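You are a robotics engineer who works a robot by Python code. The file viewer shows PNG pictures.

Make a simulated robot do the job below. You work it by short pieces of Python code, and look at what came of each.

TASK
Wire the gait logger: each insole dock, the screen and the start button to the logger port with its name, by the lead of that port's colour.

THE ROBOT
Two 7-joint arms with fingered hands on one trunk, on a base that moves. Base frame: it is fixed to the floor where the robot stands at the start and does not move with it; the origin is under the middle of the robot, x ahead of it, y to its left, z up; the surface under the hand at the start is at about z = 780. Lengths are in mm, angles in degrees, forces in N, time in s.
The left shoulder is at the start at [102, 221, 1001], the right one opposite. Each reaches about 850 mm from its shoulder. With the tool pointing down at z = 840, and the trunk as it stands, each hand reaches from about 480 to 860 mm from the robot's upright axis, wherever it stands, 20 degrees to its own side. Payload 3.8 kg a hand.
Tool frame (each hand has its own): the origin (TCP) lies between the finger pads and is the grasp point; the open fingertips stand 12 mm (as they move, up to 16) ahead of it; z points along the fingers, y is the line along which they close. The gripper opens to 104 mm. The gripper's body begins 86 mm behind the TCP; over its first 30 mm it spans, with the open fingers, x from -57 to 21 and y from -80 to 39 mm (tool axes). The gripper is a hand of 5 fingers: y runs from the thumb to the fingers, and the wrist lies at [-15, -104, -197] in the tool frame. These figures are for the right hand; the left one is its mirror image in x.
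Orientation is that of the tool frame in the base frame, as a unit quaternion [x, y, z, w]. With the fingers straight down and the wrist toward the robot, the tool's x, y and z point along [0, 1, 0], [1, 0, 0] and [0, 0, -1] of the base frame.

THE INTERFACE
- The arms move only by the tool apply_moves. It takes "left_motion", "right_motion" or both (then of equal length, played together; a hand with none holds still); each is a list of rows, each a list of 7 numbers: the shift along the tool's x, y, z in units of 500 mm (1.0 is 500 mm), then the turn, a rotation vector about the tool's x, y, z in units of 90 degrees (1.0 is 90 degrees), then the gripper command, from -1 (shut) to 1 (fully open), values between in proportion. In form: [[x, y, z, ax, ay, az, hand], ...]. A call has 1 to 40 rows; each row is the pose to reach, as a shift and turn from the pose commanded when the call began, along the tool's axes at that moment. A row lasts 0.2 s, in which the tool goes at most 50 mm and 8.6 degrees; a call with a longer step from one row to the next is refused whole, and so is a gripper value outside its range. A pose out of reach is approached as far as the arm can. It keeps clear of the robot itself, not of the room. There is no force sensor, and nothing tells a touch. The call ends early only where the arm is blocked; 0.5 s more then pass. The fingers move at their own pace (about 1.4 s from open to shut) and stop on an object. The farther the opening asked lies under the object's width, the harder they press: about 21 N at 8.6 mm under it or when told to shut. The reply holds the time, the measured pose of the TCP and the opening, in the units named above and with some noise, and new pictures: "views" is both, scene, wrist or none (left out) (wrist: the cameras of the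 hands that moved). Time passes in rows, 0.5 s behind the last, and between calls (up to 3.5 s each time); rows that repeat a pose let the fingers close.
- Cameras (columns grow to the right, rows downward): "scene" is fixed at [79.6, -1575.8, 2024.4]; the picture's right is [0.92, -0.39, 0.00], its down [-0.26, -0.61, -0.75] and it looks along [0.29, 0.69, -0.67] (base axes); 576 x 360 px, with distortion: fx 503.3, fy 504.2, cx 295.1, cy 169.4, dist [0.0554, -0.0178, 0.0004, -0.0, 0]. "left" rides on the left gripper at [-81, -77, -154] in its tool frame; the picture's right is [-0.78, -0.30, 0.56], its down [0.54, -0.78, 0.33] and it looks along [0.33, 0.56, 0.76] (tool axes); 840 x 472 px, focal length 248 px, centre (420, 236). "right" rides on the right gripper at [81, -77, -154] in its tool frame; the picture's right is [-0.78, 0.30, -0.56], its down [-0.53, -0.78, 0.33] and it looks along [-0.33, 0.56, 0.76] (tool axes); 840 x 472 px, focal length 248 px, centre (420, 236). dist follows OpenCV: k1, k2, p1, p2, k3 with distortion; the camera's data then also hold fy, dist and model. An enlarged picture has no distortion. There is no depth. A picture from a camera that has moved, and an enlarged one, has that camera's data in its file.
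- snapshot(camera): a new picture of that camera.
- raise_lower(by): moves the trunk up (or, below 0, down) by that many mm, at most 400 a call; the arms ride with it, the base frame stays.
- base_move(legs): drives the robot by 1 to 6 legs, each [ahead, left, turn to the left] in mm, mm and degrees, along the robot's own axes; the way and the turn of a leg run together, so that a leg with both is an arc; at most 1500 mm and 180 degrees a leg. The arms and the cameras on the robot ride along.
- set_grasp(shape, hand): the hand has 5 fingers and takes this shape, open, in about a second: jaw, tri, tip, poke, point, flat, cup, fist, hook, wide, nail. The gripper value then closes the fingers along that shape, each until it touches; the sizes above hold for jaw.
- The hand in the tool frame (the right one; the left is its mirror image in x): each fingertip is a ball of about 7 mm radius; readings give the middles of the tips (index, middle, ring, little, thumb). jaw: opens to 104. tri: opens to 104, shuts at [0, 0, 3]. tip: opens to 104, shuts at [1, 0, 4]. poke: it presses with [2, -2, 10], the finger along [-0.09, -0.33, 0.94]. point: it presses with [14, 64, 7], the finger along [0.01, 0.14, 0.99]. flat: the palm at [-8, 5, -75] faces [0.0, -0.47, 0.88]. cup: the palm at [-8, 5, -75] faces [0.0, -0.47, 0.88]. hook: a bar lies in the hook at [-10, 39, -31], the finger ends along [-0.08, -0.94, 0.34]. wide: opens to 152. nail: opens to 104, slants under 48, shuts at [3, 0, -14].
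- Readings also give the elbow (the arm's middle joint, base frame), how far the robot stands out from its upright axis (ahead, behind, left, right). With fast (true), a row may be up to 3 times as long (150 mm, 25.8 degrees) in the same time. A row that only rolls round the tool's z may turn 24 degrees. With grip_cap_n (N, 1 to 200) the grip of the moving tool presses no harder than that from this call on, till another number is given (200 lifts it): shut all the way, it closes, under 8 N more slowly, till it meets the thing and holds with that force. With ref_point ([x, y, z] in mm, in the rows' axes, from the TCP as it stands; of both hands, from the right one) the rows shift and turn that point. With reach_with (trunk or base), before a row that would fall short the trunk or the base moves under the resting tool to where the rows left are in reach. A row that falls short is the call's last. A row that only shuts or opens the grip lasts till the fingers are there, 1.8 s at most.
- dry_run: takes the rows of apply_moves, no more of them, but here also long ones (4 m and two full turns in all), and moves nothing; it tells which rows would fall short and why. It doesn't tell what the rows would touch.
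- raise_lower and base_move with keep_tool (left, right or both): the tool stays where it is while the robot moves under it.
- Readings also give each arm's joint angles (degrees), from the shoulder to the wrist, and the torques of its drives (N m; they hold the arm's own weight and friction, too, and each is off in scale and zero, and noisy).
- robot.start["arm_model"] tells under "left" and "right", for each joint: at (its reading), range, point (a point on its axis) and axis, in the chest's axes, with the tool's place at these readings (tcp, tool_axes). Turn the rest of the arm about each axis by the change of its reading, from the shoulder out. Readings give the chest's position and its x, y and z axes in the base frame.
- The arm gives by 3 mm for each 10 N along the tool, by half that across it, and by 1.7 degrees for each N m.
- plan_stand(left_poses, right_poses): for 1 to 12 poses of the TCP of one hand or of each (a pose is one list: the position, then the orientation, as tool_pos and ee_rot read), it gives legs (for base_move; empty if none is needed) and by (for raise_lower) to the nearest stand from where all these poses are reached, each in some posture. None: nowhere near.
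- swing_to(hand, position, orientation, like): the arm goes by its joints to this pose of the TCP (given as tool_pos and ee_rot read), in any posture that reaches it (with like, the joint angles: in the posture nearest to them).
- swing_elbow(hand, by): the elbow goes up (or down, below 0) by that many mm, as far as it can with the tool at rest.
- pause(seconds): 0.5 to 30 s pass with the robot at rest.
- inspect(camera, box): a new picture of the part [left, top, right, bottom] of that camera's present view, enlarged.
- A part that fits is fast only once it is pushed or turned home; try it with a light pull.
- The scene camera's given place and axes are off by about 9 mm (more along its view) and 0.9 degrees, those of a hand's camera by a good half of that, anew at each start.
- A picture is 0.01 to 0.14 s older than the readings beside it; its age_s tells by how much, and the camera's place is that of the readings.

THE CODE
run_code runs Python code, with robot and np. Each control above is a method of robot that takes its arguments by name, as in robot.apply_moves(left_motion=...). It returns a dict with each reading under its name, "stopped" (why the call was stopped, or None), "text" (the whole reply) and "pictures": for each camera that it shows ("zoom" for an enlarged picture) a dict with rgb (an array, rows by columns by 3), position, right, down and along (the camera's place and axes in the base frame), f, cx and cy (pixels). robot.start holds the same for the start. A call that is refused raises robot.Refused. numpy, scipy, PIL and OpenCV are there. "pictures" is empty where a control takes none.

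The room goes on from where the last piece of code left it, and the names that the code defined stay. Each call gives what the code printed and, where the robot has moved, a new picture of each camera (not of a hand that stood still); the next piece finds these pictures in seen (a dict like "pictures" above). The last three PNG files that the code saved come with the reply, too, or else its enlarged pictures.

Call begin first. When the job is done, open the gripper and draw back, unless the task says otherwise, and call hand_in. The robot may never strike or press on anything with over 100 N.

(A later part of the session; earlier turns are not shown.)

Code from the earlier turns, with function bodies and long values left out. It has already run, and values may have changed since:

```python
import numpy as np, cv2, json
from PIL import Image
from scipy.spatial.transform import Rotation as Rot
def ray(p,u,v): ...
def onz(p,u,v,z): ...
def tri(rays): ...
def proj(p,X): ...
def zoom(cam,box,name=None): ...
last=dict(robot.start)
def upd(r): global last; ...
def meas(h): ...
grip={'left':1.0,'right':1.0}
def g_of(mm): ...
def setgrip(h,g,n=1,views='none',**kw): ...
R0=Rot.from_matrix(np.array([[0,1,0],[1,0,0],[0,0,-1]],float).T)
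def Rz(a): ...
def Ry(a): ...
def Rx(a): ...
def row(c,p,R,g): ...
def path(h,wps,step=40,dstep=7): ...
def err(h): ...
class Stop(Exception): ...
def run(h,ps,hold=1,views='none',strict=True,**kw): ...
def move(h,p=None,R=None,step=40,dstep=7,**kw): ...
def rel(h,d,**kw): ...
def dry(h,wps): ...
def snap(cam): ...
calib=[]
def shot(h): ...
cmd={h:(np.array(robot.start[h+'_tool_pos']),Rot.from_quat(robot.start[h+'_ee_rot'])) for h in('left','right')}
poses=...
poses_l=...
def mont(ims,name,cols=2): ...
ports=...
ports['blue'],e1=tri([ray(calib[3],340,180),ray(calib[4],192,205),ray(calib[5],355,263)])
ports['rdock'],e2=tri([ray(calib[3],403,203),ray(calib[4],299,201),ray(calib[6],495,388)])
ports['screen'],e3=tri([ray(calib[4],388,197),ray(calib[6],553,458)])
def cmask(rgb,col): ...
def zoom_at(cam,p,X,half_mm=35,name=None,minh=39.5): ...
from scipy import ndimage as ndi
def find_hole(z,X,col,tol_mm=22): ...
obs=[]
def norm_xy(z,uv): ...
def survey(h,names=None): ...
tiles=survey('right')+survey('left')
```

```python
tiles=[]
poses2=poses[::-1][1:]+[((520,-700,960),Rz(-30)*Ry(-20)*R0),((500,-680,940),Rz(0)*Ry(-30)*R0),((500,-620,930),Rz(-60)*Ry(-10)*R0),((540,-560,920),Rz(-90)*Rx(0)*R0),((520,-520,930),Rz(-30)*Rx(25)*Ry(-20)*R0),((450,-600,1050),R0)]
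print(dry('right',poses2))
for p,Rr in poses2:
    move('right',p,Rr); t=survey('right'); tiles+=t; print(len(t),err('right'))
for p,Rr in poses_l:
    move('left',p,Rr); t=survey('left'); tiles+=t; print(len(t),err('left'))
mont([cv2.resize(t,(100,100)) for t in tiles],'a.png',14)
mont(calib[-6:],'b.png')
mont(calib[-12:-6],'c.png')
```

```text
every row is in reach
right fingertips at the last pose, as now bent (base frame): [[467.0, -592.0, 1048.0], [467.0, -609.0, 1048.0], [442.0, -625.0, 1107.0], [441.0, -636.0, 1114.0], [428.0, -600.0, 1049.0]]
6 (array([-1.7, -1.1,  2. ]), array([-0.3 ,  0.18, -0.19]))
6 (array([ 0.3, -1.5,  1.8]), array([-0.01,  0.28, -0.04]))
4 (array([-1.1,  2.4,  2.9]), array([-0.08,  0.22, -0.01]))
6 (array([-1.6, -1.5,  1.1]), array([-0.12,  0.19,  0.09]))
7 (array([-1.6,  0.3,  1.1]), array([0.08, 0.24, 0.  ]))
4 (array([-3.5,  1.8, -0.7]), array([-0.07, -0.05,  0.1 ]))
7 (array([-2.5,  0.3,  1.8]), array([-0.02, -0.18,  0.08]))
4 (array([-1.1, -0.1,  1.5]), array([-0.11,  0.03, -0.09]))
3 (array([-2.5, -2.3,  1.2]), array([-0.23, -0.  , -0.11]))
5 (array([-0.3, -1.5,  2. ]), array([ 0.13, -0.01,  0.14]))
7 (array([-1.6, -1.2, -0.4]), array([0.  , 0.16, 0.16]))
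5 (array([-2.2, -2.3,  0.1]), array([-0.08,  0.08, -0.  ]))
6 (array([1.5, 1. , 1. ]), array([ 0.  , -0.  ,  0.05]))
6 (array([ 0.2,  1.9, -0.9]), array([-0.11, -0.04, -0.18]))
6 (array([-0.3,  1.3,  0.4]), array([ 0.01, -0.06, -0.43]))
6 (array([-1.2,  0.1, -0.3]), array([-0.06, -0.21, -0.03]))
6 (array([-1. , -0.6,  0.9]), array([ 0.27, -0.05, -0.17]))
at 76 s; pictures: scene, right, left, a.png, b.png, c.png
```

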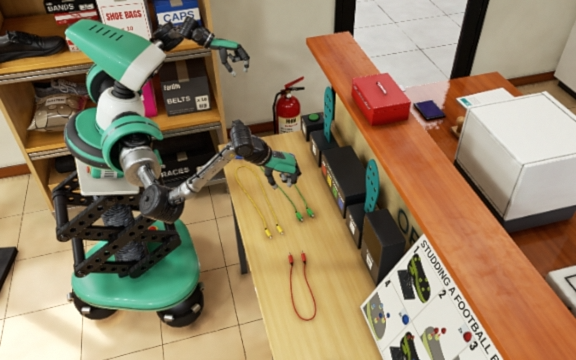

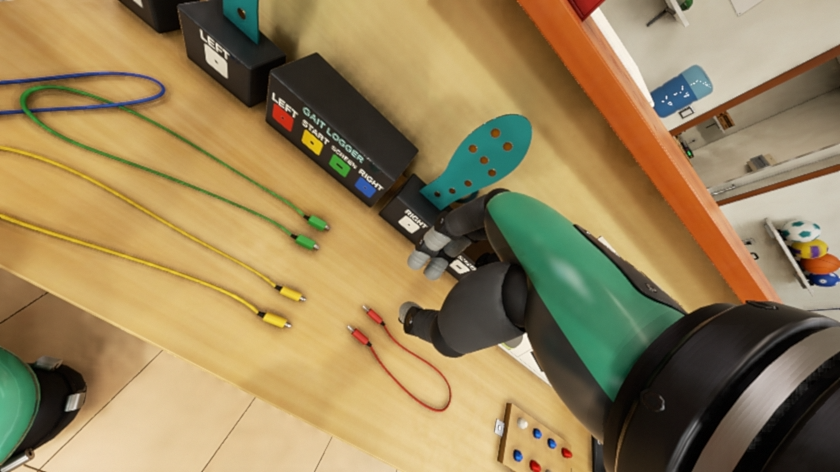

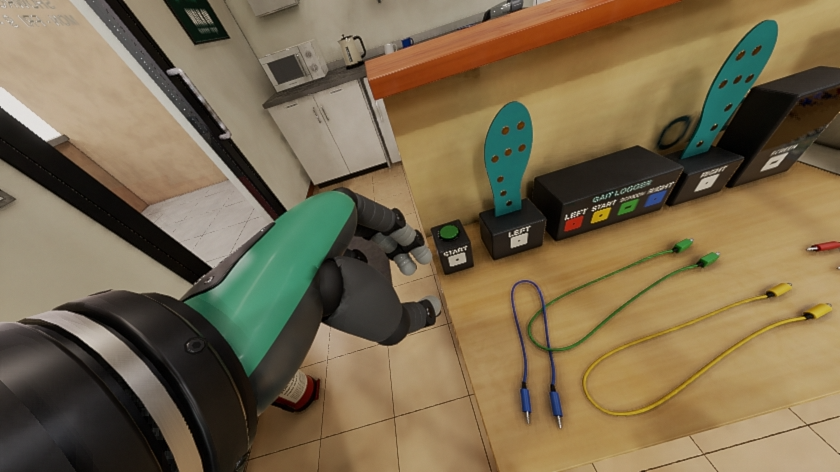

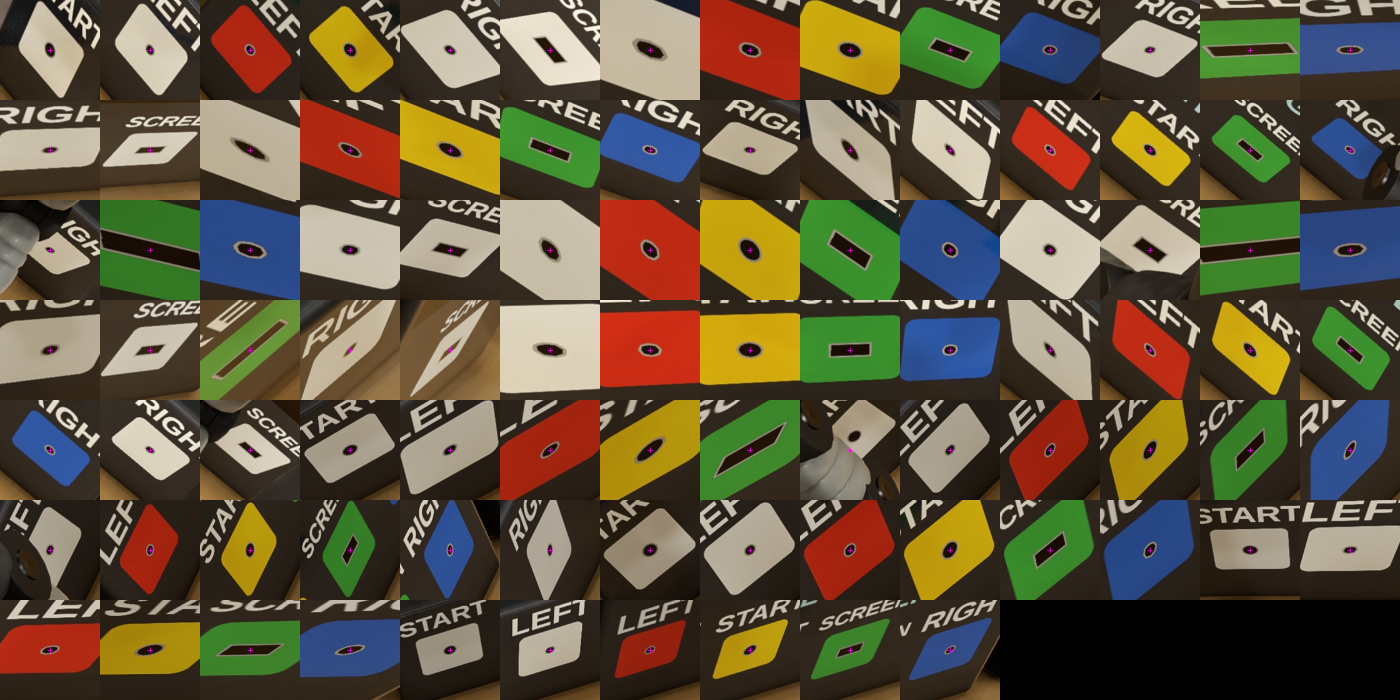

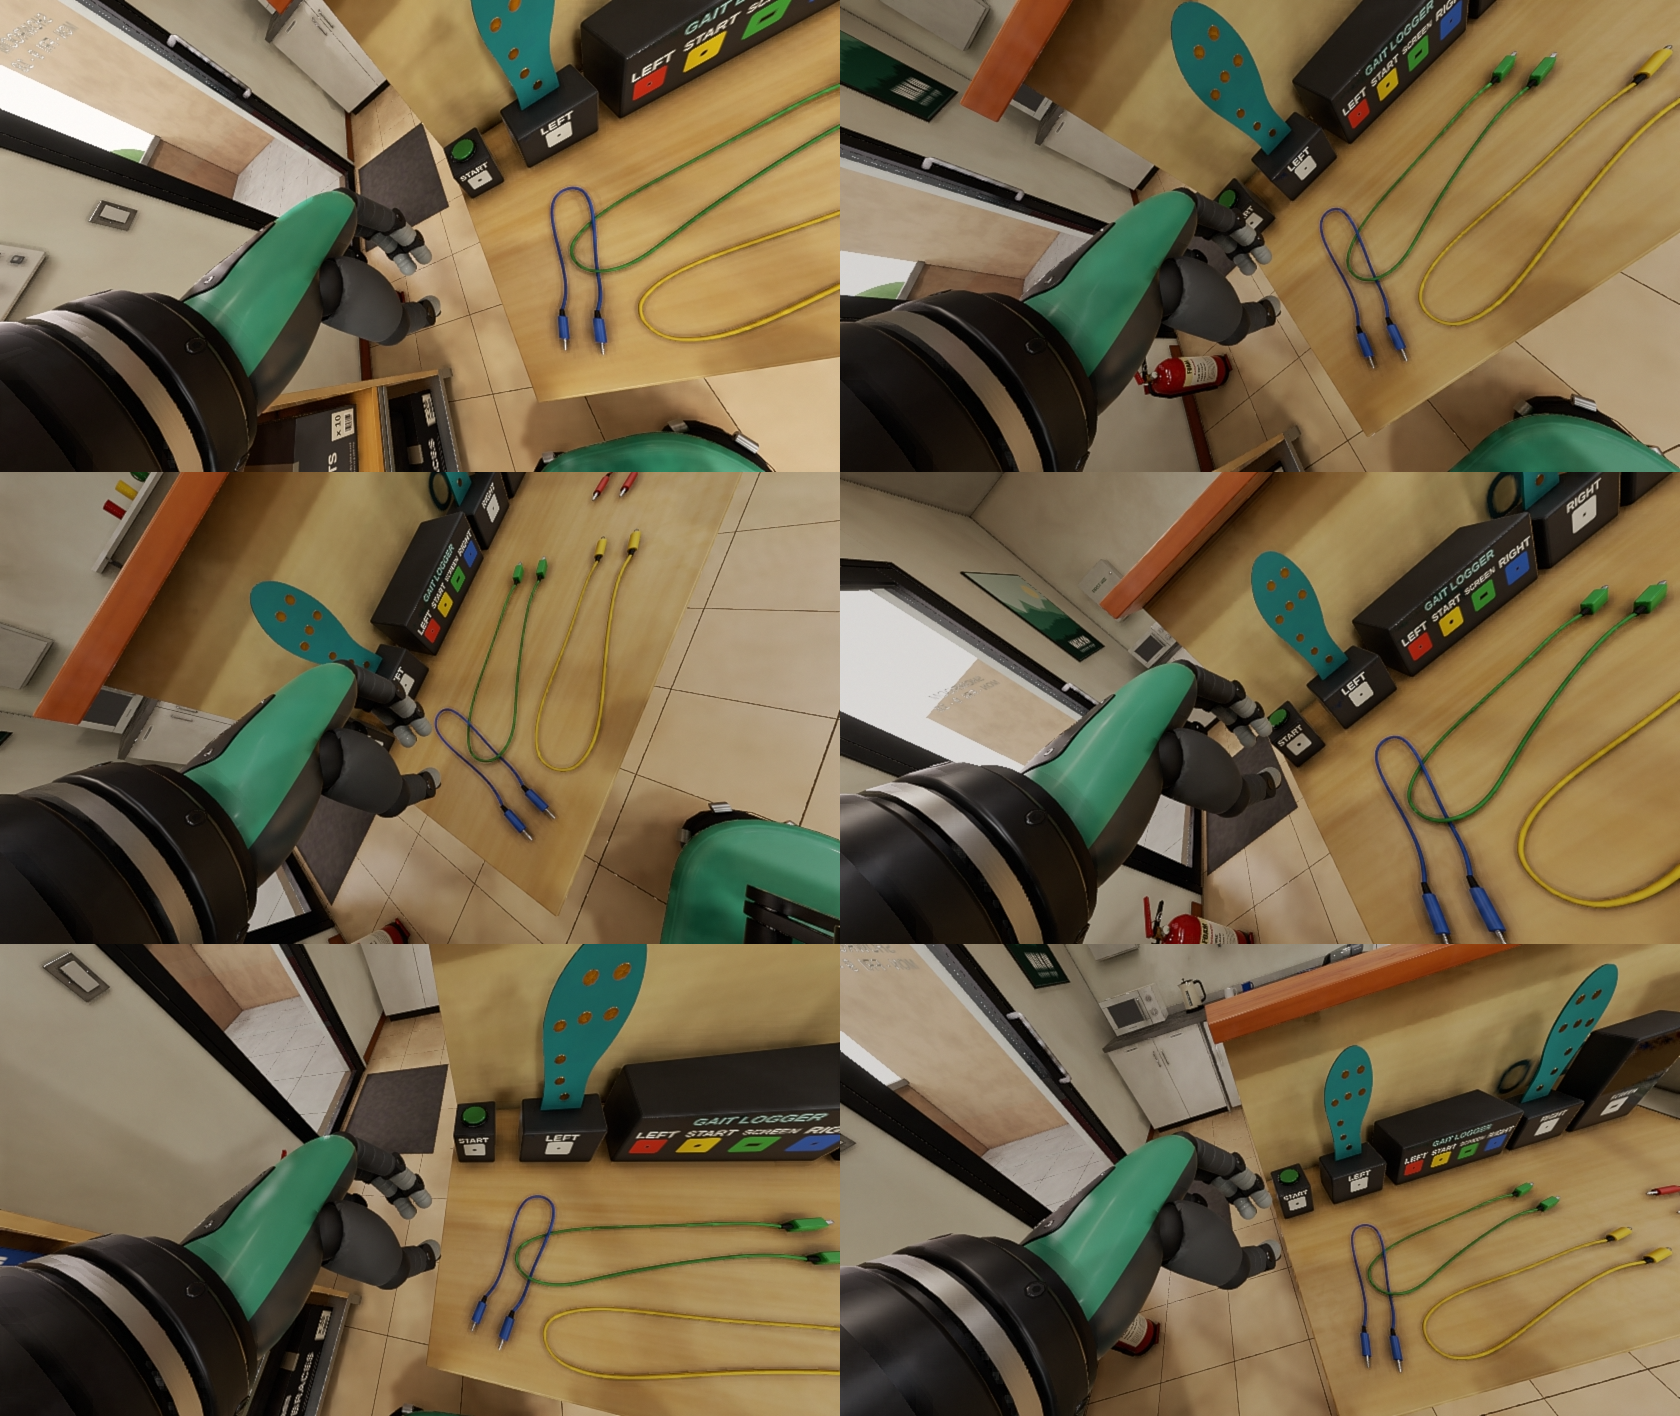

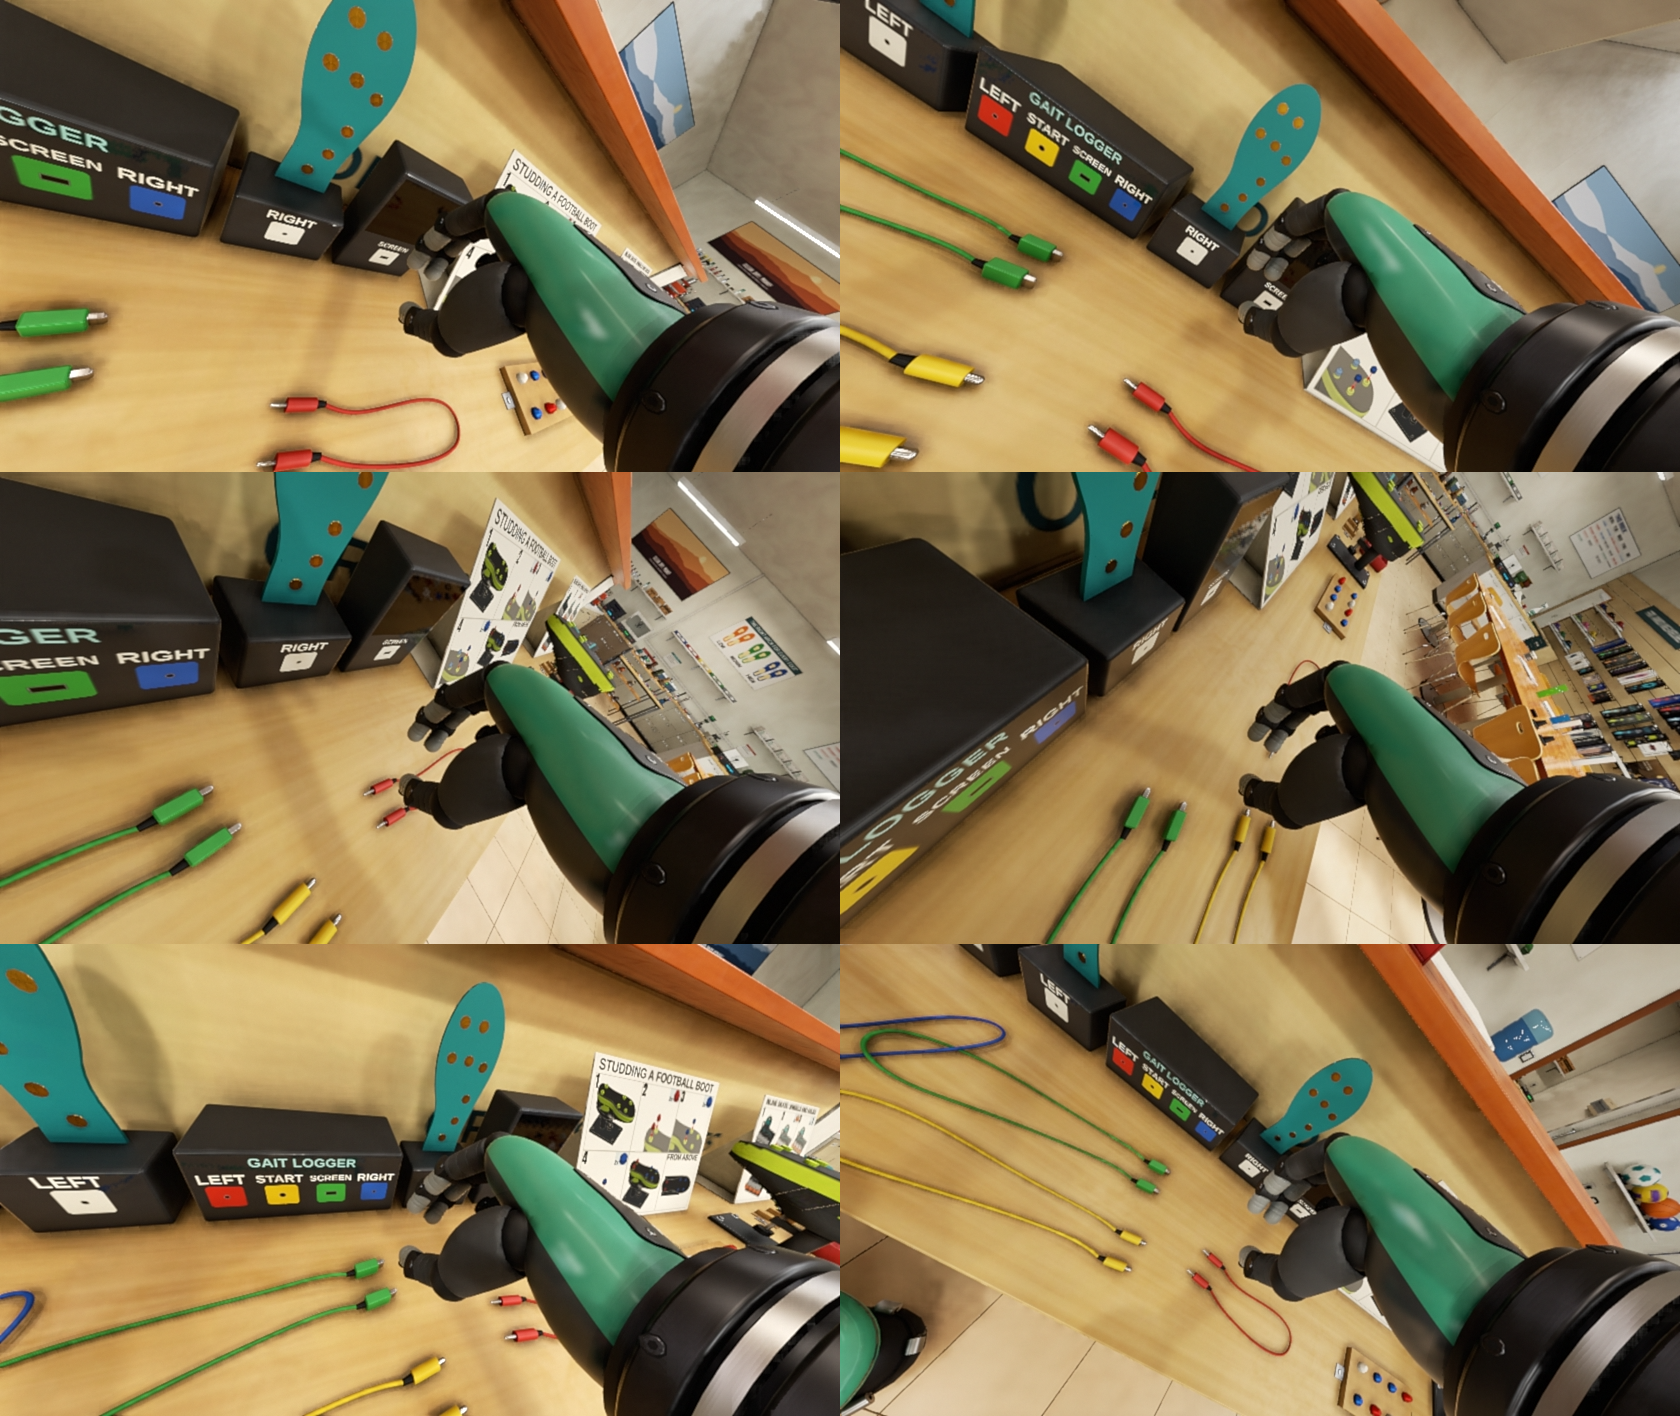

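```python
from scipy.optimize import least_squares
def camR(p): 
    return Rot.from_matrix(np.array([p['right'],p['down'],p['along']]).T)
names=list(ports)
def ba(fitf=False,sp=0.3,sa=0.05):
    ks=sorted({o[0] for o in obs}); ki={k:i for i,k in enumerate(ks)}
    x0=np.r_[np.zeros(14),np.concatenate([ports[n] for n in names]),np.zeros(6*len(ks))]
    CR={k:camR(calib[k]) for k in ks}
    def res(x,full=False):
        out=[];mm=[]
        cams={}
        for k in ks:
            p=calib[k]; c=x[0:7] if p['h']=='left' else x[7:14]; d=x[38+6*ki[k]:44+6*ki[k]]
            cams[k]=(p['position']+CR[k].apply(c[:3])+d[:3],(CR[k]*Rot.from_rotvec(c[3:6]+d[3:],degrees=True)).as_matrix(),1+c[6]/100)
        for k,n,xy in obs:
            o,Rm,s=cams[k]; X=x[14+3*names.index(n):17+3*names.index(n)]
            q=Rm.T@(X-o); e=(q[:2]/q[2]*s-xy)*q[2]; out+=list(e/0.15); mm.append(e)
        if full: return np.array(mm)
        d=x[38:].reshape(-1,6)
        return np.r_[out,(d[:,:3]/sp).ravel(),(d[:,3:]/sa).ravel(),x[[6,13]]/(2 if fitf else 1e-4)]
    s=least_squares(res,x0,loss='soft_l1',f_scale=2)
    return s,res(s.x,True)
for ff in (True,False):
    s,e=ba(ff)
    print('cost',s.cost,'rms',np.sqrt((e**2).mean()),np.abs(e).max())
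    print(s.x[:7],s.x[7:14]); print(s.x[14:38].reshape(-1,3)); print(s.x[38:].reshape(-1,6).std(0))
    print('sd',np.sqrt(np.diag(np.linalg.inv(s.jac.T@s.jac)))[:20])
for h in('left','right'):
    A=np.array([np.r_[p['tool'][1].inv().apply(p['position']-p['tool'][0]),(p['tool'][1].inv()*camR(p)).as_rotvec(degrees=True)] for p in calib if p['h']==h]); print(h,A.mean(0),A.std(0))
```

```text
cost 147.3507456812501 rms 0.4171956827462675 5.7775615696766005
[ 0.45 -0.39 -1.36 -0.15  0.13 -0.07  0.13] [ 0.84 -0.84  4.68  0.38 -0.16  0.78  0.11]
[[ 728.24 -122.81  824.97]
 [ 710.44 -256.2   824.92]
 [ 694.95 -372.75  824.91]
 [ 687.32 -430.07  824.91]
 [ 679.59 -487.34  824.99]
 [ 672.07 -544.81  824.81]
 [ 657.91 -651.64  824.82]
 [ 639.63 -790.33  824.57]]
[0.21 0.27 0.36 0.04 0.04 0.04]
sd [0.73 0.63 1.43 0.08 0.08 0.05 0.22 0.64 0.36 0.6  0.06 0.07 0.05 0.14
 0.58 0.48 0.65 0.43 0.41 0.56]
cost 147.88185221929646 rms 0.4150409107323485 5.74988706375096
[ 0.17 -0.29 -0.78 -0.14  0.16 -0.07  0.  ] [ 1.12 -0.85  5.03  0.36 -0.19  0.78  0.  ]
[[ 728.24 -122.74  824.95]
 [ 710.47 -256.18  824.83]
 [ 694.96 -372.78  824.81]
 [ 687.32 -430.12  824.8 ]
 [ 679.59 -487.42  824.88]
 [ 672.04 -544.91  824.71]
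 [ 657.86 -651.77  824.72]
 [ 639.59 -790.55  824.42]]
[0.22 0.27 0.36 0.04 0.04 0.04]
sd [0.59 0.6  0.68 0.08 0.06 0.05 0.   0.43 0.36 0.42 0.05 0.05 0.05 0.
 0.55 0.47 0.61 0.41 0.4  0.53]
left [ -81.68  -76.87 -153.14  -38.69  -38.53 -143.59] [0.61 0.65 0.49 0.07 0.06 0.09]
right [  81.76  -77.22 -153.41  -38.62   38.44  143.64] [0.86 0.87 1.07 0.13 0.13 0.12]
at 76 s; pictures: none, as the robot has not moved
```

```python
print([(obs[i][0],obs[i][1],e[i]) for i in np.where(np.abs(e).max(1)>0.5)[0]])
obs=[o for o,ee in zip(obs,e) if np.abs(ee).max()<1.0]
s,e=ba(False); print(np.sqrt((e**2).mean()),s.x[:14])
CC={'left':s.x[0:6].copy(),'right':s.x[7:13].copy()}
for i,n in enumerate(names): ports[n]=s.x[14+3*i:17+3*i].copy()
def fix(p,h):
    if p.get('fixed'): return p
    q=dict(p); Rc=camR(p); c=CC[h]
    q['position']=p['position']+Rc.apply(c[:3]); M=(Rc*Rot.from_rotvec(c[3:6],degrees=True)).as_matrix()
    q['right'],q['down'],q['along']=M.T; q['fixed']=True; q['h']=h
    return q
A=np.array([ports[n] for n in names]); sl=np.polyfit(A[:,1],A[:,0],1); YAW=-np.degrees(np.arctan(sl[0])); print('yaw',YAW,A[:,0]-np.polyval(sl,A[:,1]))
RT=Rz(YAW); OT=np.array([*ports['red'][:2],0])
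def toT(X): return RT.inv().apply(np.array(X,float)-OT)
def frT(X): return RT.apply(np.array(X,float))+OT
print({n:toT(ports[n]) for n in names})
C=[fix(p,p['h']) for p in calib]
l1,l2,l3,l4,l5,l6=C[-6:]; r1,r2,r3,r4,r5,r6=C[-12:-6]
def T3(*a):
    X,e_=tri([ray(*b) for b in a]); return toT(X),np.round(e_,1)
print('counter corner low',T3((l6,375,100),(l2,160,121),(l3,79,251),(l4,273,146)))
print('counter corner top',T3((l6,365,62),(l2,120,105),(l3,29,243),(l4,263,131)))
print('insole L top',T3((l6,514,101),(l4,432,79),(l2,346,3)))
print('insole R top',T3((l6,768,20),(r5,484,38),(r2,455,85)))
print('table corner',T3((l1,540,402),(l2,527,437),(l3,559,443),(l5,427,421)))
print('logger topleft front',T3((r5,172,218),(r6,267,96),(l5,612,180)))
print('logger bottomleft front',T3((r5,204,275),(r6,265,121),(l5,608,217),(l1,619,117)))
print('logger top left back',T3((r5,206,160),(r6,317,53),(l5,623,121)))
print('screen top right front',T3((r3,466,106),(r1,470,200),(r5,588,178)))
print('screen top left front',T3((r3,410,105),(r1,400,173),(r5,503,176)))
print('sign bottom left',T3((r3,436,218),(r1,424,305),(r4,421,138),(r2,463,389)))
print('sign top left',T3((r3,497,27),(r1,514,150),(r5,596,109)))
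print('edge',toT(onz(l3,743,2,780)),toT(onz(l3,600,345,780)),toT(onz(r6,0,267,780)),toT(onz(r6,400,468,780)))
N=[];NC=[]
for i in range(8):
    upd(robot.pause(seconds=0.5)); p=snap('right'); N.append(np.r_[err('right')]); NC.append(np.r_[p['position'],camR(p).as_rotvec(degrees=True)])
print(np.mean(N,0),np.std(N,0),np.std(NC,0))
NC=[np.r_[snap('right')['position']] for i in range(4)];print(NC)
```

```text
[(22, 'start', array([ 1.48, -5.75]))]
0.0491721732567531 [ 0.7  -0.54 -1.72 -0.2   0.08 -0.07  0.    1.   -0.85  5.23  0.35 -0.18
  0.78  0.  ]
yaw -7.590960308570784 [ 0.17  0.01 -0.06 -0.08 -0.17 -0.05 -0.01  0.19]
{'start': array([  0.23, 252.42, 824.4 ]), 'ldock': array([  0.06, 117.68, 824.52]), 'red': array([  0.  ,   0.  , 824.61]), 'yellow': array([ -0.02, -57.84, 824.63]), 'green': array([  -0.11, -115.65,  824.7 ]), 'blue': array([   0.01, -173.62,  824.53]), 'rdock': array([   0.05, -281.4 ,  824.57]), 'screen': array([   0.24, -421.33,  824.31])}
counter corner low (array([  27.36,  311.  , 1150.18]), array([0.3, 3.1, 1.6, 4.2]))
counter corner top (array([  43.01,  314.08, 1178.37]), array([13. ,  6. ,  4.4,  4.2]))
insole L top (array([  78.5 ,   95.31, 1074.82]), array([1.4, 4.4, 3. ]))
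insole R top (array([  37.56, -262.48, 1081.88]), array([ 7.6,  3.1, 10.1]))
table corner (array([-332.37,  299.05,  779.  ]), array([0.8, 2. , 1.7, 0.4]))
logger topleft front (array([ 19.28,  44.2 , 846.15]), array([13.4, 20.2,  7.5]))
logger bottomleft front (array([  4.16,  32.76, 782.46]), array([1.8, 2.3, 2.2, 2.4]))
logger top left back (array([108.6 ,  31.42, 886.5 ]), array([1.3, 1.6, 0.3]))
screen top right front (array([  -5.63, -461.6 ,  972.05]), array([ 9.1,  7.5, 16.4]))
screen top left front (array([   0.76, -349.13,  957.96]), array([ 7.5,  6.8, 13.3]))
sign bottom left (array([ -67.15, -516.8 ,  793.15]), array([ 5.7, 13.6,  0.8,  8.3]))
sign top left (array([  84.49, -533.6 , 1043.45]), array([0.3, 0.7, 0.5]))
edge [-334.11 -294.98  780.  ] [-333.78  179.77  780.  ] [-333.07   33.67  780.  ] [-330.78 -476.88  780.  ]
[-1.6  -1.4  -0.1   0.    0.16  0.  ] [0. 0. 0. 0. 0. 0.] [0. 0. 0. 0. 0. 0.]
[array([ 371.6, -518.4, 1202. ]), array([ 371.6, -518.4, 1202. ]), array([ 371.6, -518.4, 1202. ]), array([ 371.6, -518.4, 1202. ])]
at 80 s; pictures: scene
```

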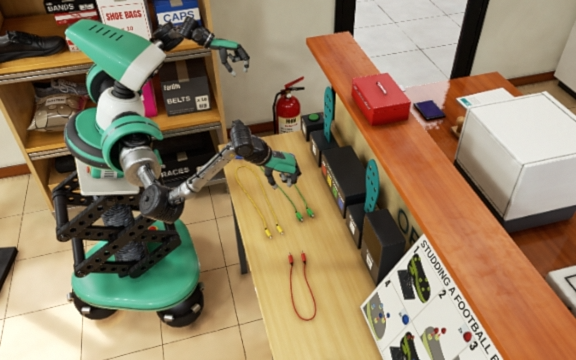

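```python
ZT=779.6
def fsnap(h): return fix(snap(h),h)
def fzoom(h,X,half=35,name=None,p=None):
    p=p or fsnap(h); z=zoom_at(h,p,X,half,name)
    return None if z is None else fix(z,h)
move('left',(540,-130,960),Rz(10)*R0); upd(robot.pause(seconds=0.5))
move('right',(480,-640,960),R0); upd(robot.pause(seconds=0.5))
pl=fsnap('left'); pr=fsnap('right')
cr=onz(l6,545,320,782); print(cr)
z1=fzoom('left',cr,55); z2=fzoom('left',(460,-125,786),40)
z3=fzoom('right',(565,-520,786),40); z4=fzoom('right',(440,-550,786),40); z5=fzoom('right',(465,-680,786),40)
mont([z1,z2,z3,z4,z5],'a.png')
```

```text
[ 562.77 -209.75  782.  ]
at 84 s; pictures: scene, right, left, a.png
```

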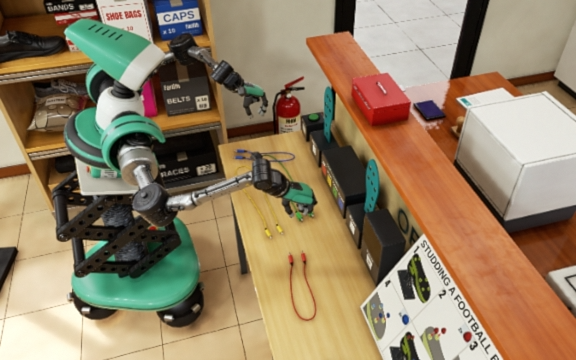

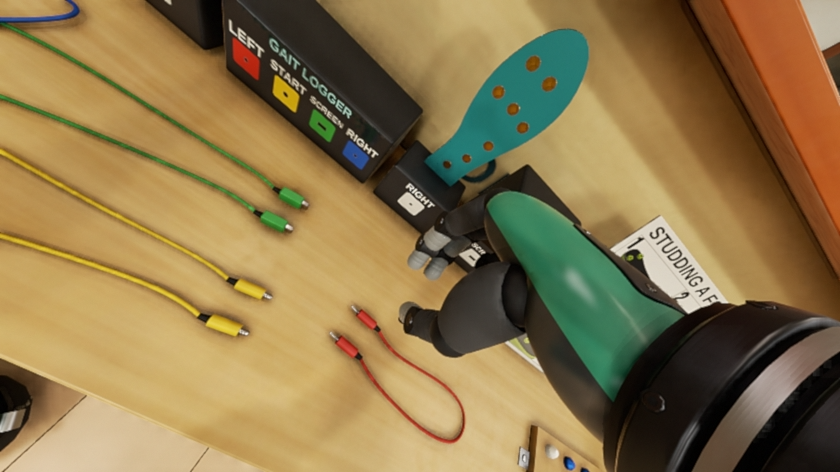

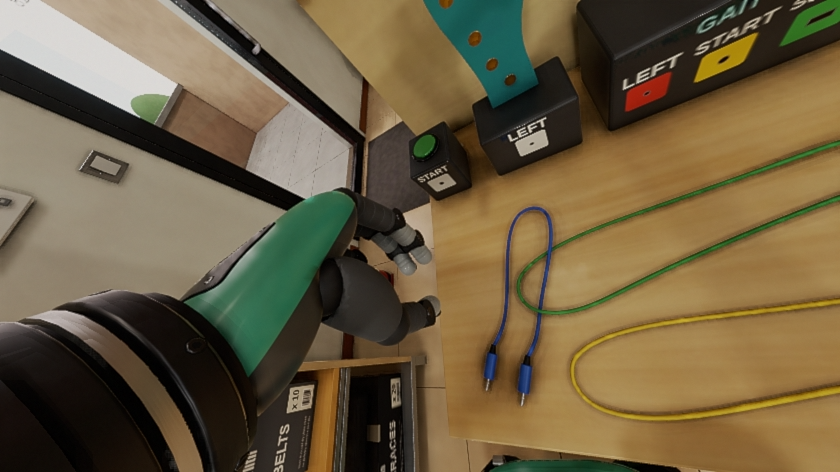

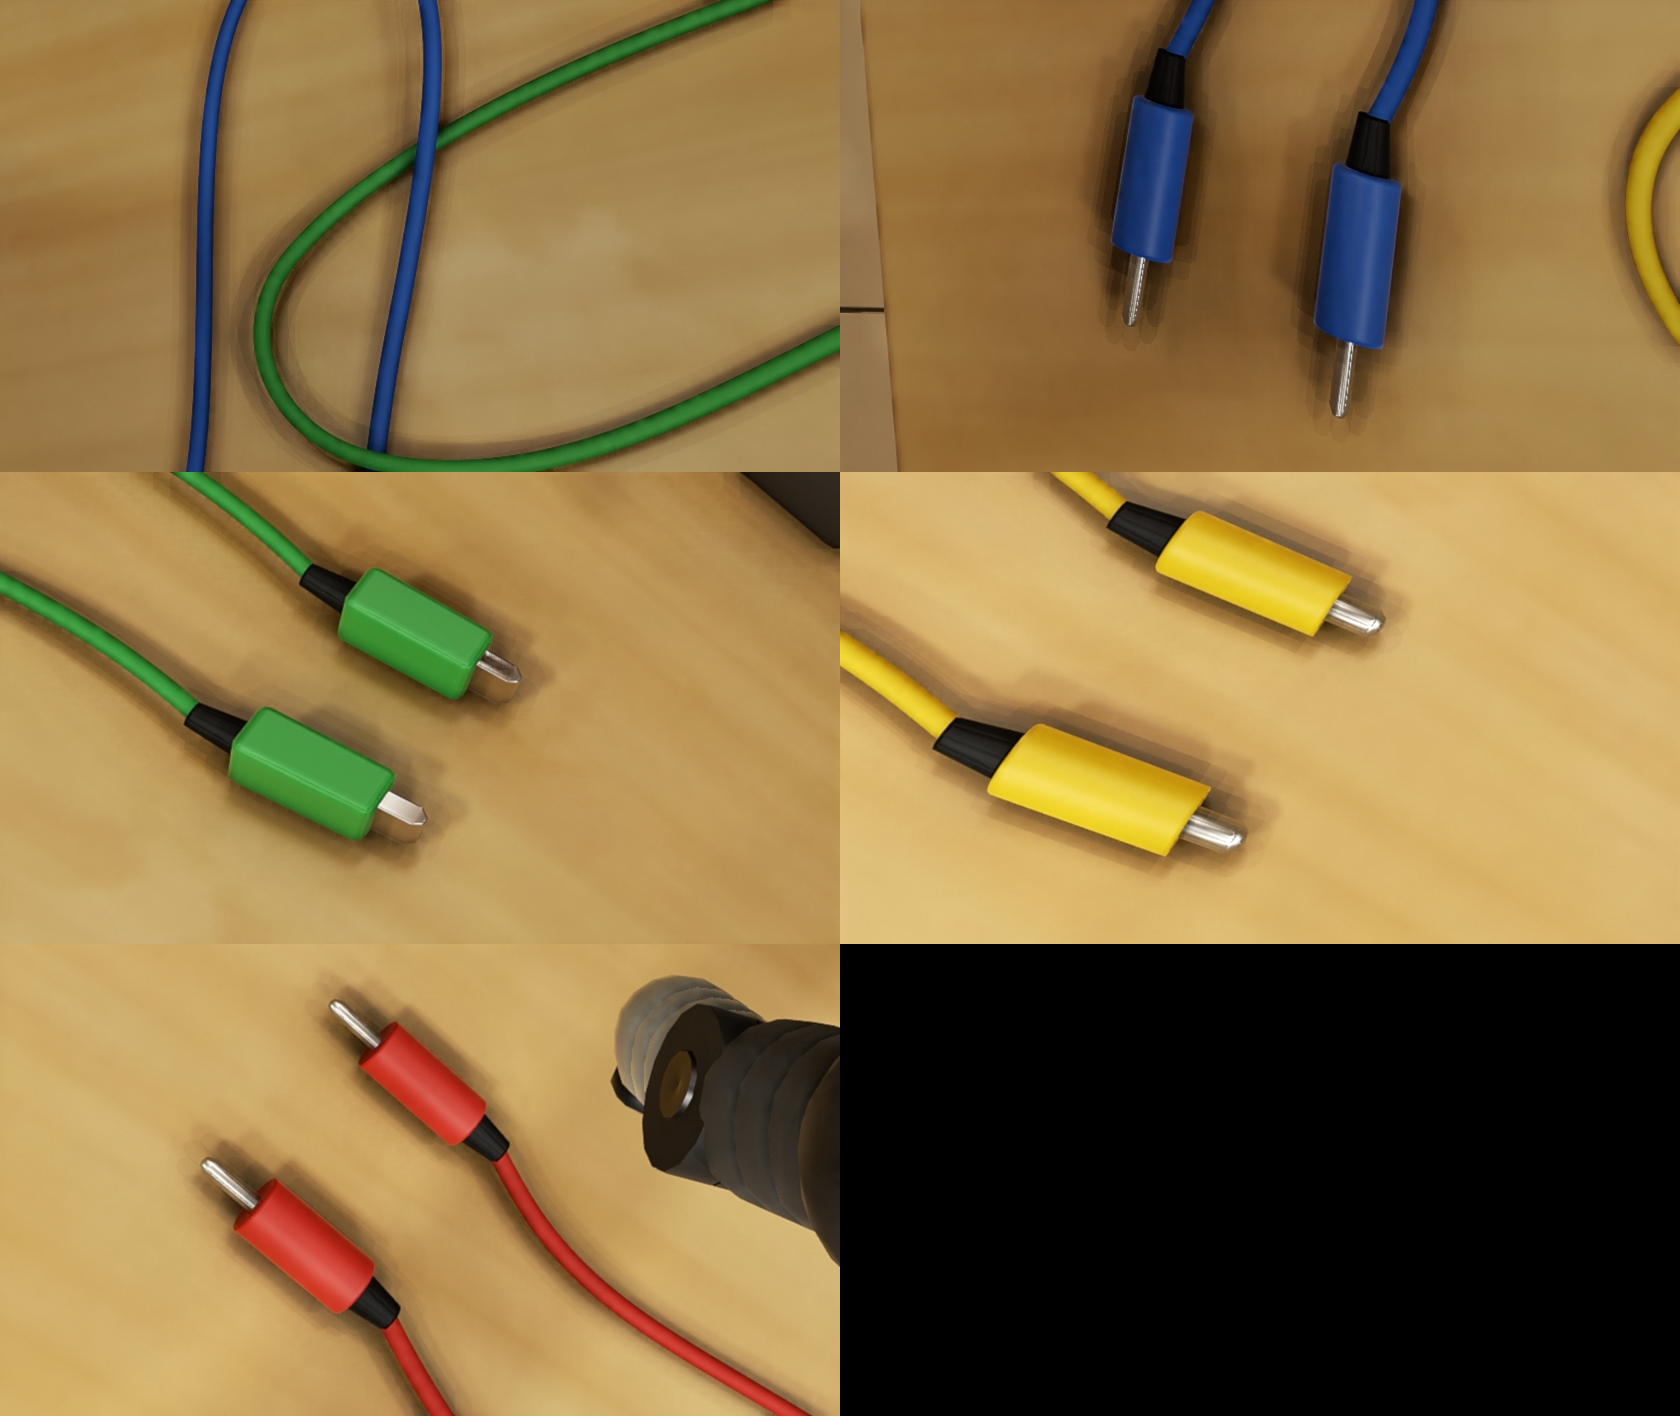

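```python
zz=ZT+6.5
def d2(z,a,b,h=zz): return np.linalg.norm(onz(z,*a,h)-onz(z,*b,h))
print('red1',[toT(onz(z5,*q,zz)) for q in [(331,57),(378,99),(466,188),(502,211)]])
print('red2',[toT(onz(z5,*q,zz)) for q in [(203,215),(254,260),(354,352),(392,376)]])
print('blue1',[toT(onz(z2,*q,zz)) for q in [(289,326),(301,254),(324,104),(332,53)]])
print('blue2',[toT(onz(z2,*q,zz)) for q in [(498,417),(509,338),(527,173),(535,117)]])
print('yel1',[toT(onz(z4,*q,zz)) for q in [(545,154),(490,134),(340,70),(277,43)]])
print('yel2',[toT(onz(z4,*q,zz)) for q in [(403,369),(347,350),(177,287),(103,261)]])
def width(z,a,b,X):
    o,d=ray(z,*a);o,d_=ray(z,*b); return np.linalg.norm(d-d_)*np.linalg.norm(X-o)
print('w blue',width(z2,(484,250),(553,257),onz(z2,518,253,zz)),width(z2,(495,375),(512,377),onz(z2,503,376,zz)))
print('w red',width(z5,(272,331),(323,286),onz(z5,298,308,zz)),'w yel',width(z4,(244,353),(275,276),onz(z4,260,315,zz)))
zA=dict(z2=z2,z3=z3,z4=z4,z5=z5)
move('right',(500,-620,900),Rz(-60)*R0); upd(robot.pause(seconds=0.5))
z6=fzoom('right',(565,-520,786),40); z7=fzoom('right',(440,-550,786),40); z8=fzoom('right',(465,-680,786),40)
z9=fzoom('left',(565,-520,786),40)
move('right',(500,-570,900),Rz(40)*R0); upd(robot.pause(seconds=0.5))
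z10=fzoom('right',(565,-520,786),40)
mont([z for z in [z6,z7,z8,z9,z10] if z is not None],'a.png')
```

```text
red1 [array([-166.76, -296.67,  786.1 ]), array([-168.48, -310.58,  786.1 ]), array([-173.6 , -338.38,  786.1 ]), array([-173.36, -348.47,  786.1 ])]
red2 [array([-206.28, -292.  ,  786.1 ]), array([-208.21, -305.84,  786.1 ]), array([-212.68, -334.01,  786.1 ]), array([-212.71, -343.8 ,  786.1 ])]
blue1 [array([-281.43,  243.89,  786.1 ]), array([-269.07,  239.25,  786.1 ]), array([-242.43,  229.68,  786.1 ]), array([-233.09,  226.29,  786.1 ])]
blue2 [array([-294.78,  206.72,  786.1 ]), array([-282.47,  202.04,  786.1 ]), array([-255.82,  192.8 ,  786.1 ]), array([-246.47,  189.21,  786.1 ])]
yel1 [array([-208.04, -216.26,  786.1 ]), array([-210.11, -206.53,  786.1 ]), array([-214.24, -180.13,  786.1 ]), array([-215.87, -169.54,  786.1 ])]
yel2 [array([-247.89, -222.05,  786.1 ]), array([-249.51, -213.01,  786.1 ]), array([-253.55, -186.34,  786.1 ]), array([-255.38, -175.49,  786.1 ])]
w blue 11.851335349411691 2.879314045992488
w red 12.278476920294255 w yel 12.234278829782886
at 91 s; pictures: scene, right, a.png
```

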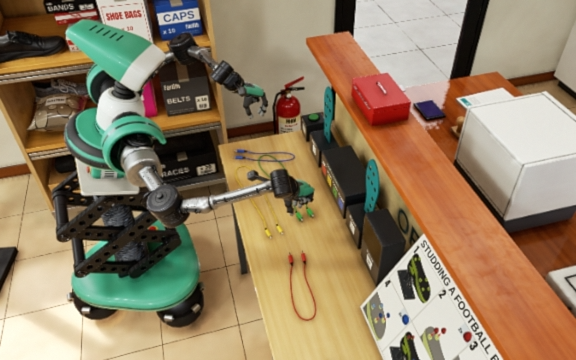

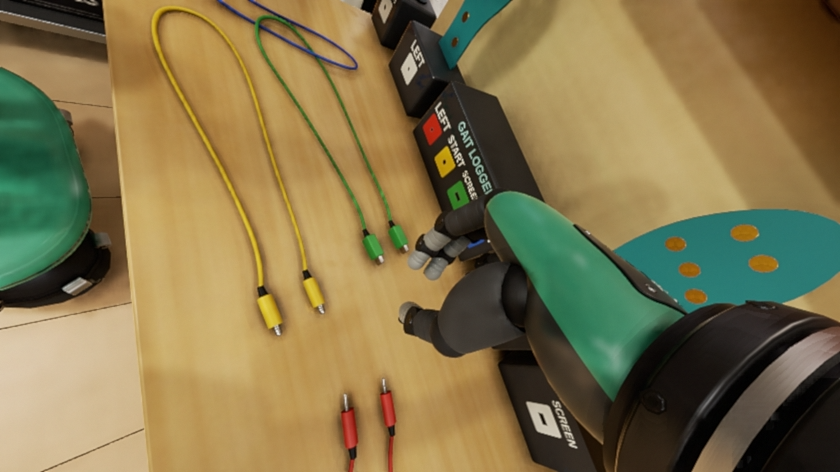

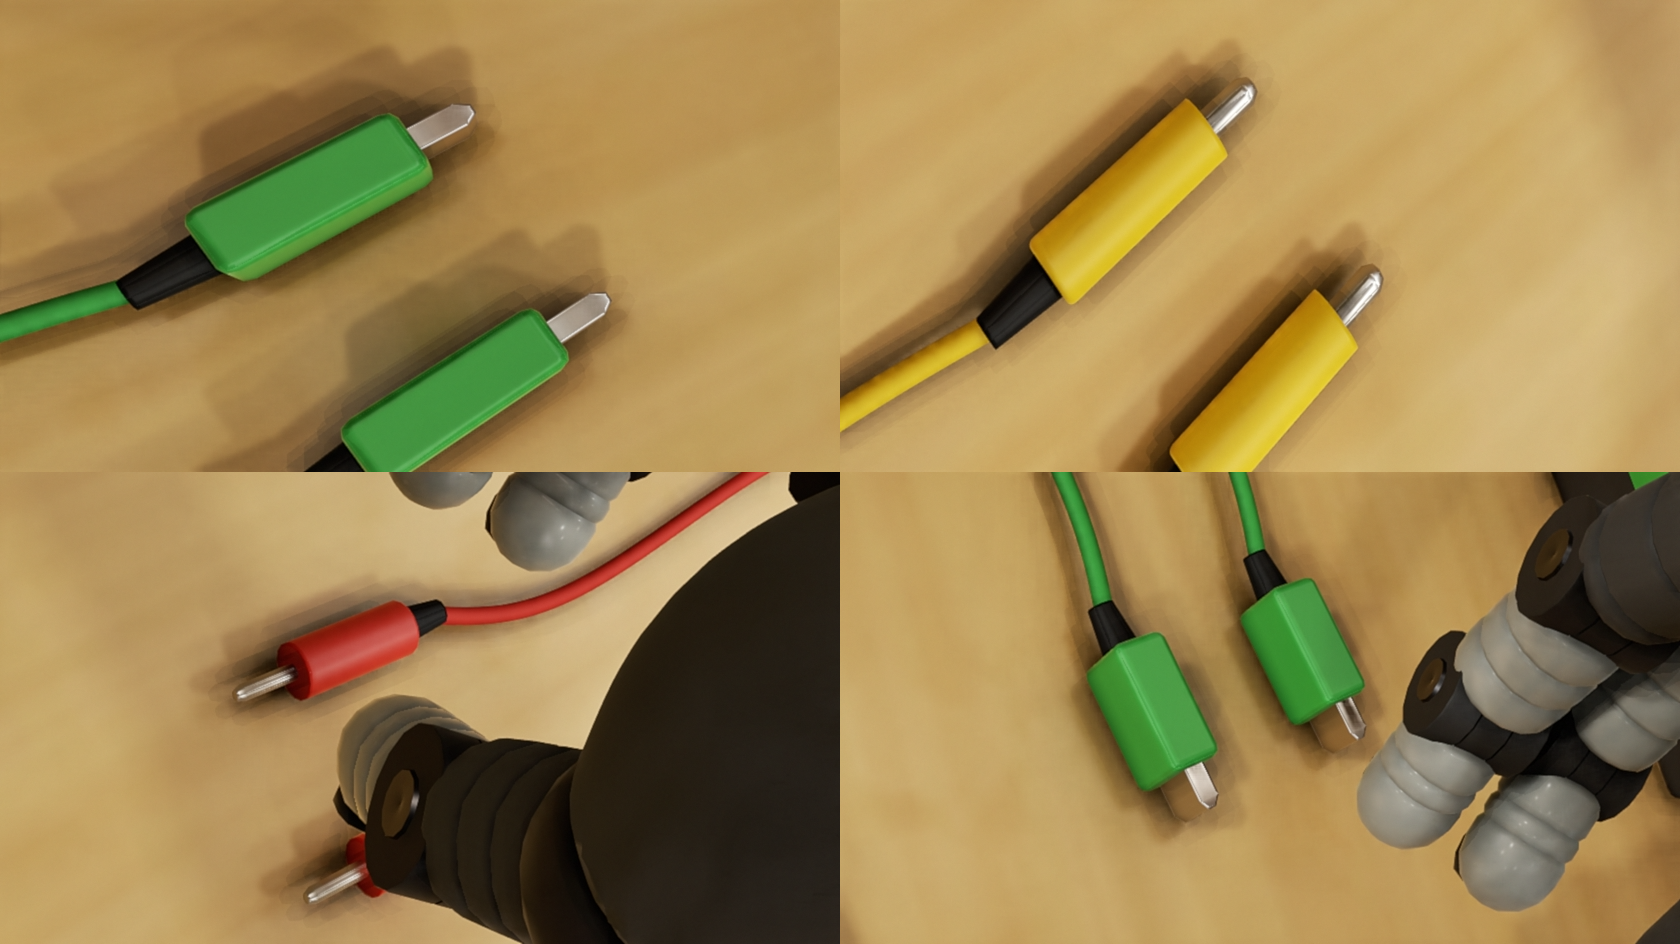

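```python
AM=robot.start['arm_model']
def fk(h,q,pts=False):
    m=AM[h]; Rm=np.eye(3); t=np.zeros(3); J=[]
    for i in range(7):
        a=np.array(m['axis'][i]); a/=np.linalg.norm(a); p=np.array(m['point'][i])
        J.append((Rm@p+t,Rm@a))
        Ri=Rot.from_rotvec(a*np.radians(q[i]-m['at'][i])).as_matrix()
        t=t+Rm@(p-Ri@p); Rm=Rm@Ri
    return Rm@np.array(m['tcp'])+t,Rm@np.array(m['tool_axes']).T,J
def chest(): return np.array(last['chest position']),np.array(last['chest axes']).T
def ik(h,p,Rr,q0,ch=None,it=80):
    cp,cR=ch or chest(); pt=cR.T@(np.array(p)-cp); Rt=cR.T@Rr.as_matrix()
    rg=np.array(AM[h]['range']); q=np.array(q0,float); mid=rg.mean(1); hw=(rg[:,1]-rg[:,0])/2
    for k in range(it):
        x,Rm,J=fk(h,q); e_=np.r_[(pt-x)/300,Rot.from_matrix(Rt@Rm.T).as_rotvec()]
        Jm=np.array([np.r_[np.cross(a,x-o)/300,a] for o,a in J]).T
        Jp=Jm.T@np.linalg.inv(Jm@Jm.T+1e-3*np.eye(6)); gq=-((q-mid)/hw)**5*(0.3 if k<it-10 else 0)
        dq=Jp@e_+(np.eye(7)-Jp@Jm)@gq; dq*=min(1,0.3/(np.abs(dq).max()+1e-9))
        q=np.clip(q+np.degrees(dq),rg[:,0],rg[:,1])
    return q,np.linalg.norm(e_)*300,np.minimum(q-rg[:,0],rg[:,1]-q).min(),cp+cR@J[3][0]
def G(h,psiT,a=30,roll=0):
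    ps=np.radians(psiT+YAW); a=np.radians(a); d=np.array([np.cos(ps),np.sin(ps),0]); up=np.array([0,0,1.])
    z=np.sin(a)*d-np.cos(a)*up; x=(np.cos(a)*d+np.sin(a)*up)*(1 if h=='right' else -1)
    return Rot.from_rotvec(d*roll,degrees=True)*Rot.from_matrix(np.array([x,np.cross(z,x),z]).T)
cp0,cR0=chest(); print(cp0,toT([0,0,0]))
def stand(u,v,hd=0): 
    Rr=Rz(YAW+hd).as_matrix(); return frT([u,v,0])+Rr@cp0,Rr@cR0
qr=[42,70,30,70,90,-90,14]
print('insertion, right hand; offset = port v minus robot v')
for u in(-738,-680):
  for off in (-100,-200,-300,-400,-500):
    q,e_,mg,el=ik('right',frT([-20,off,828]),G('right',0),qr,stand(u,0)); print(u,off,q.round(),round(e_,1),round(mg),toT(el).round())
print('blue pick')
for v in (280,400,500):
    q,e_,mg,el=ik('right',frT([-250,232,790]),G('right',160),qr,stand(-738,v)); print(v,q.round(),round(e_,1),round(mg),toT(el).round())
print('red pick')
for v in (280,100,-100):
    q,e_,mg,el=ik('right',frT([-172,-330,790]),G('right',82),qr,stand(-738,v)); print(v,q.round(),round(e_,1),round(mg),toT(el).round())
print('green pick left')
for v in (-100,-250,-400,-550):
    q,e_,mg,el=ik('left',frT([-110,-150,790]),G('left',-75),[42,70,-30,70,90,-90,14],stand(-738,v)); print(v,q.round(),round(e_,1),round(mg),toT(el).round())
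print(last['left_joint angles'],last['right_joint angles'])
```

```text
[  65.5    0.6 1012.6] [-738.17  277.83    0.  ]
insertion, right hand; offset = port v minus robot v
-738 -100 [  73.  -11.  -26.   66.  -33. -109.  111.] 0.0 6 [-389. -150.  856.]
-738 -200 [  66.   -8.  -13.   78.  -40. -104.   97.] 0.0 11 [-404. -176.  824.]
-738 -300 [  64.    4.   -8.   83.  -32. -100.   91.] 0.0 15 [-407. -234.  815.]
-738 -400 [ 68.  30. -22.  81.  -2. -98. 101.] 0.0 17 [-423. -358.  851.]
-738 -500 [ 71.  42. -25.  73.  10. -88.  99.] 0.0 27 [-442. -407.  882.]
-680 -100 [  60.  -17.  -21.   85.  -48. -112.  101.] 0.0 3 [-374. -125.  810.]
-680 -200 [  56.  -12.  -11.   95.  -49. -107.   89.] 0.0 8 [-384. -155.  788.]
-680 -300 [  55.    1.   -5.  100.  -37. -105.   85.] 0.0 10 [-383. -224.  780.]
-680 -400 [  67.   50.  -35.   98.   18. -103.  116.] 0.0 12 [-411. -432.  882.]
-680 -500 [ 63.  57. -29.  91.  23. -91. 109.] 0.0 24 [-441. -459.  897.]
blue pick
280 [ 77.  41. -55.  96. 106. -78. -14.] 0.0 37 [-426. -113.  887.]
400 [ 73.  55. -50.  95. 115. -85. -27.] 0.0 30 [-474.  -47.  905.]
500 [ 73.  64. -50.  87. 121. -92. -40.] 0.0 23 [-502.   28.  927.]
red pick
280 [ 59.  65.  -5.  44.  91. -79. -22.] 0.0 36 [-531. -203.  920.]
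100 [ 17.  64.  16.  95.  87. -64.  14.] 0.0 49 [-610. -387.  881.]
-100 [ 35.  65. -14. 120.  63. -59.  53.] 0.0 24 [-572. -582.  882.]
green pick left
-100 [ 79.  23. -63. 101.  30. -75.  92.] 0.0 40 [-388.  213.  870.]
-250 [ 69.  46. -51. 111.  42. -67.  80.] 0.0 33 [-455.  167.  875.]
-400 [ 56.  64. -34. 108.  60. -56.  59.] 0.0 36 [-530.   77.  899.]
-550 [ 42.  70. -16.  92.  82. -54.  30.] 0.0 52 [-566.  -57.  911.]
[126.9, -1.5, -82.4, 81.8, 69.3, -101.0, 89.1] [85.4, 87.1, -46.9, 68.4, 113.0, -87.5, -56.2]
at 91 s; pictures: none, as the robot has not moved
```

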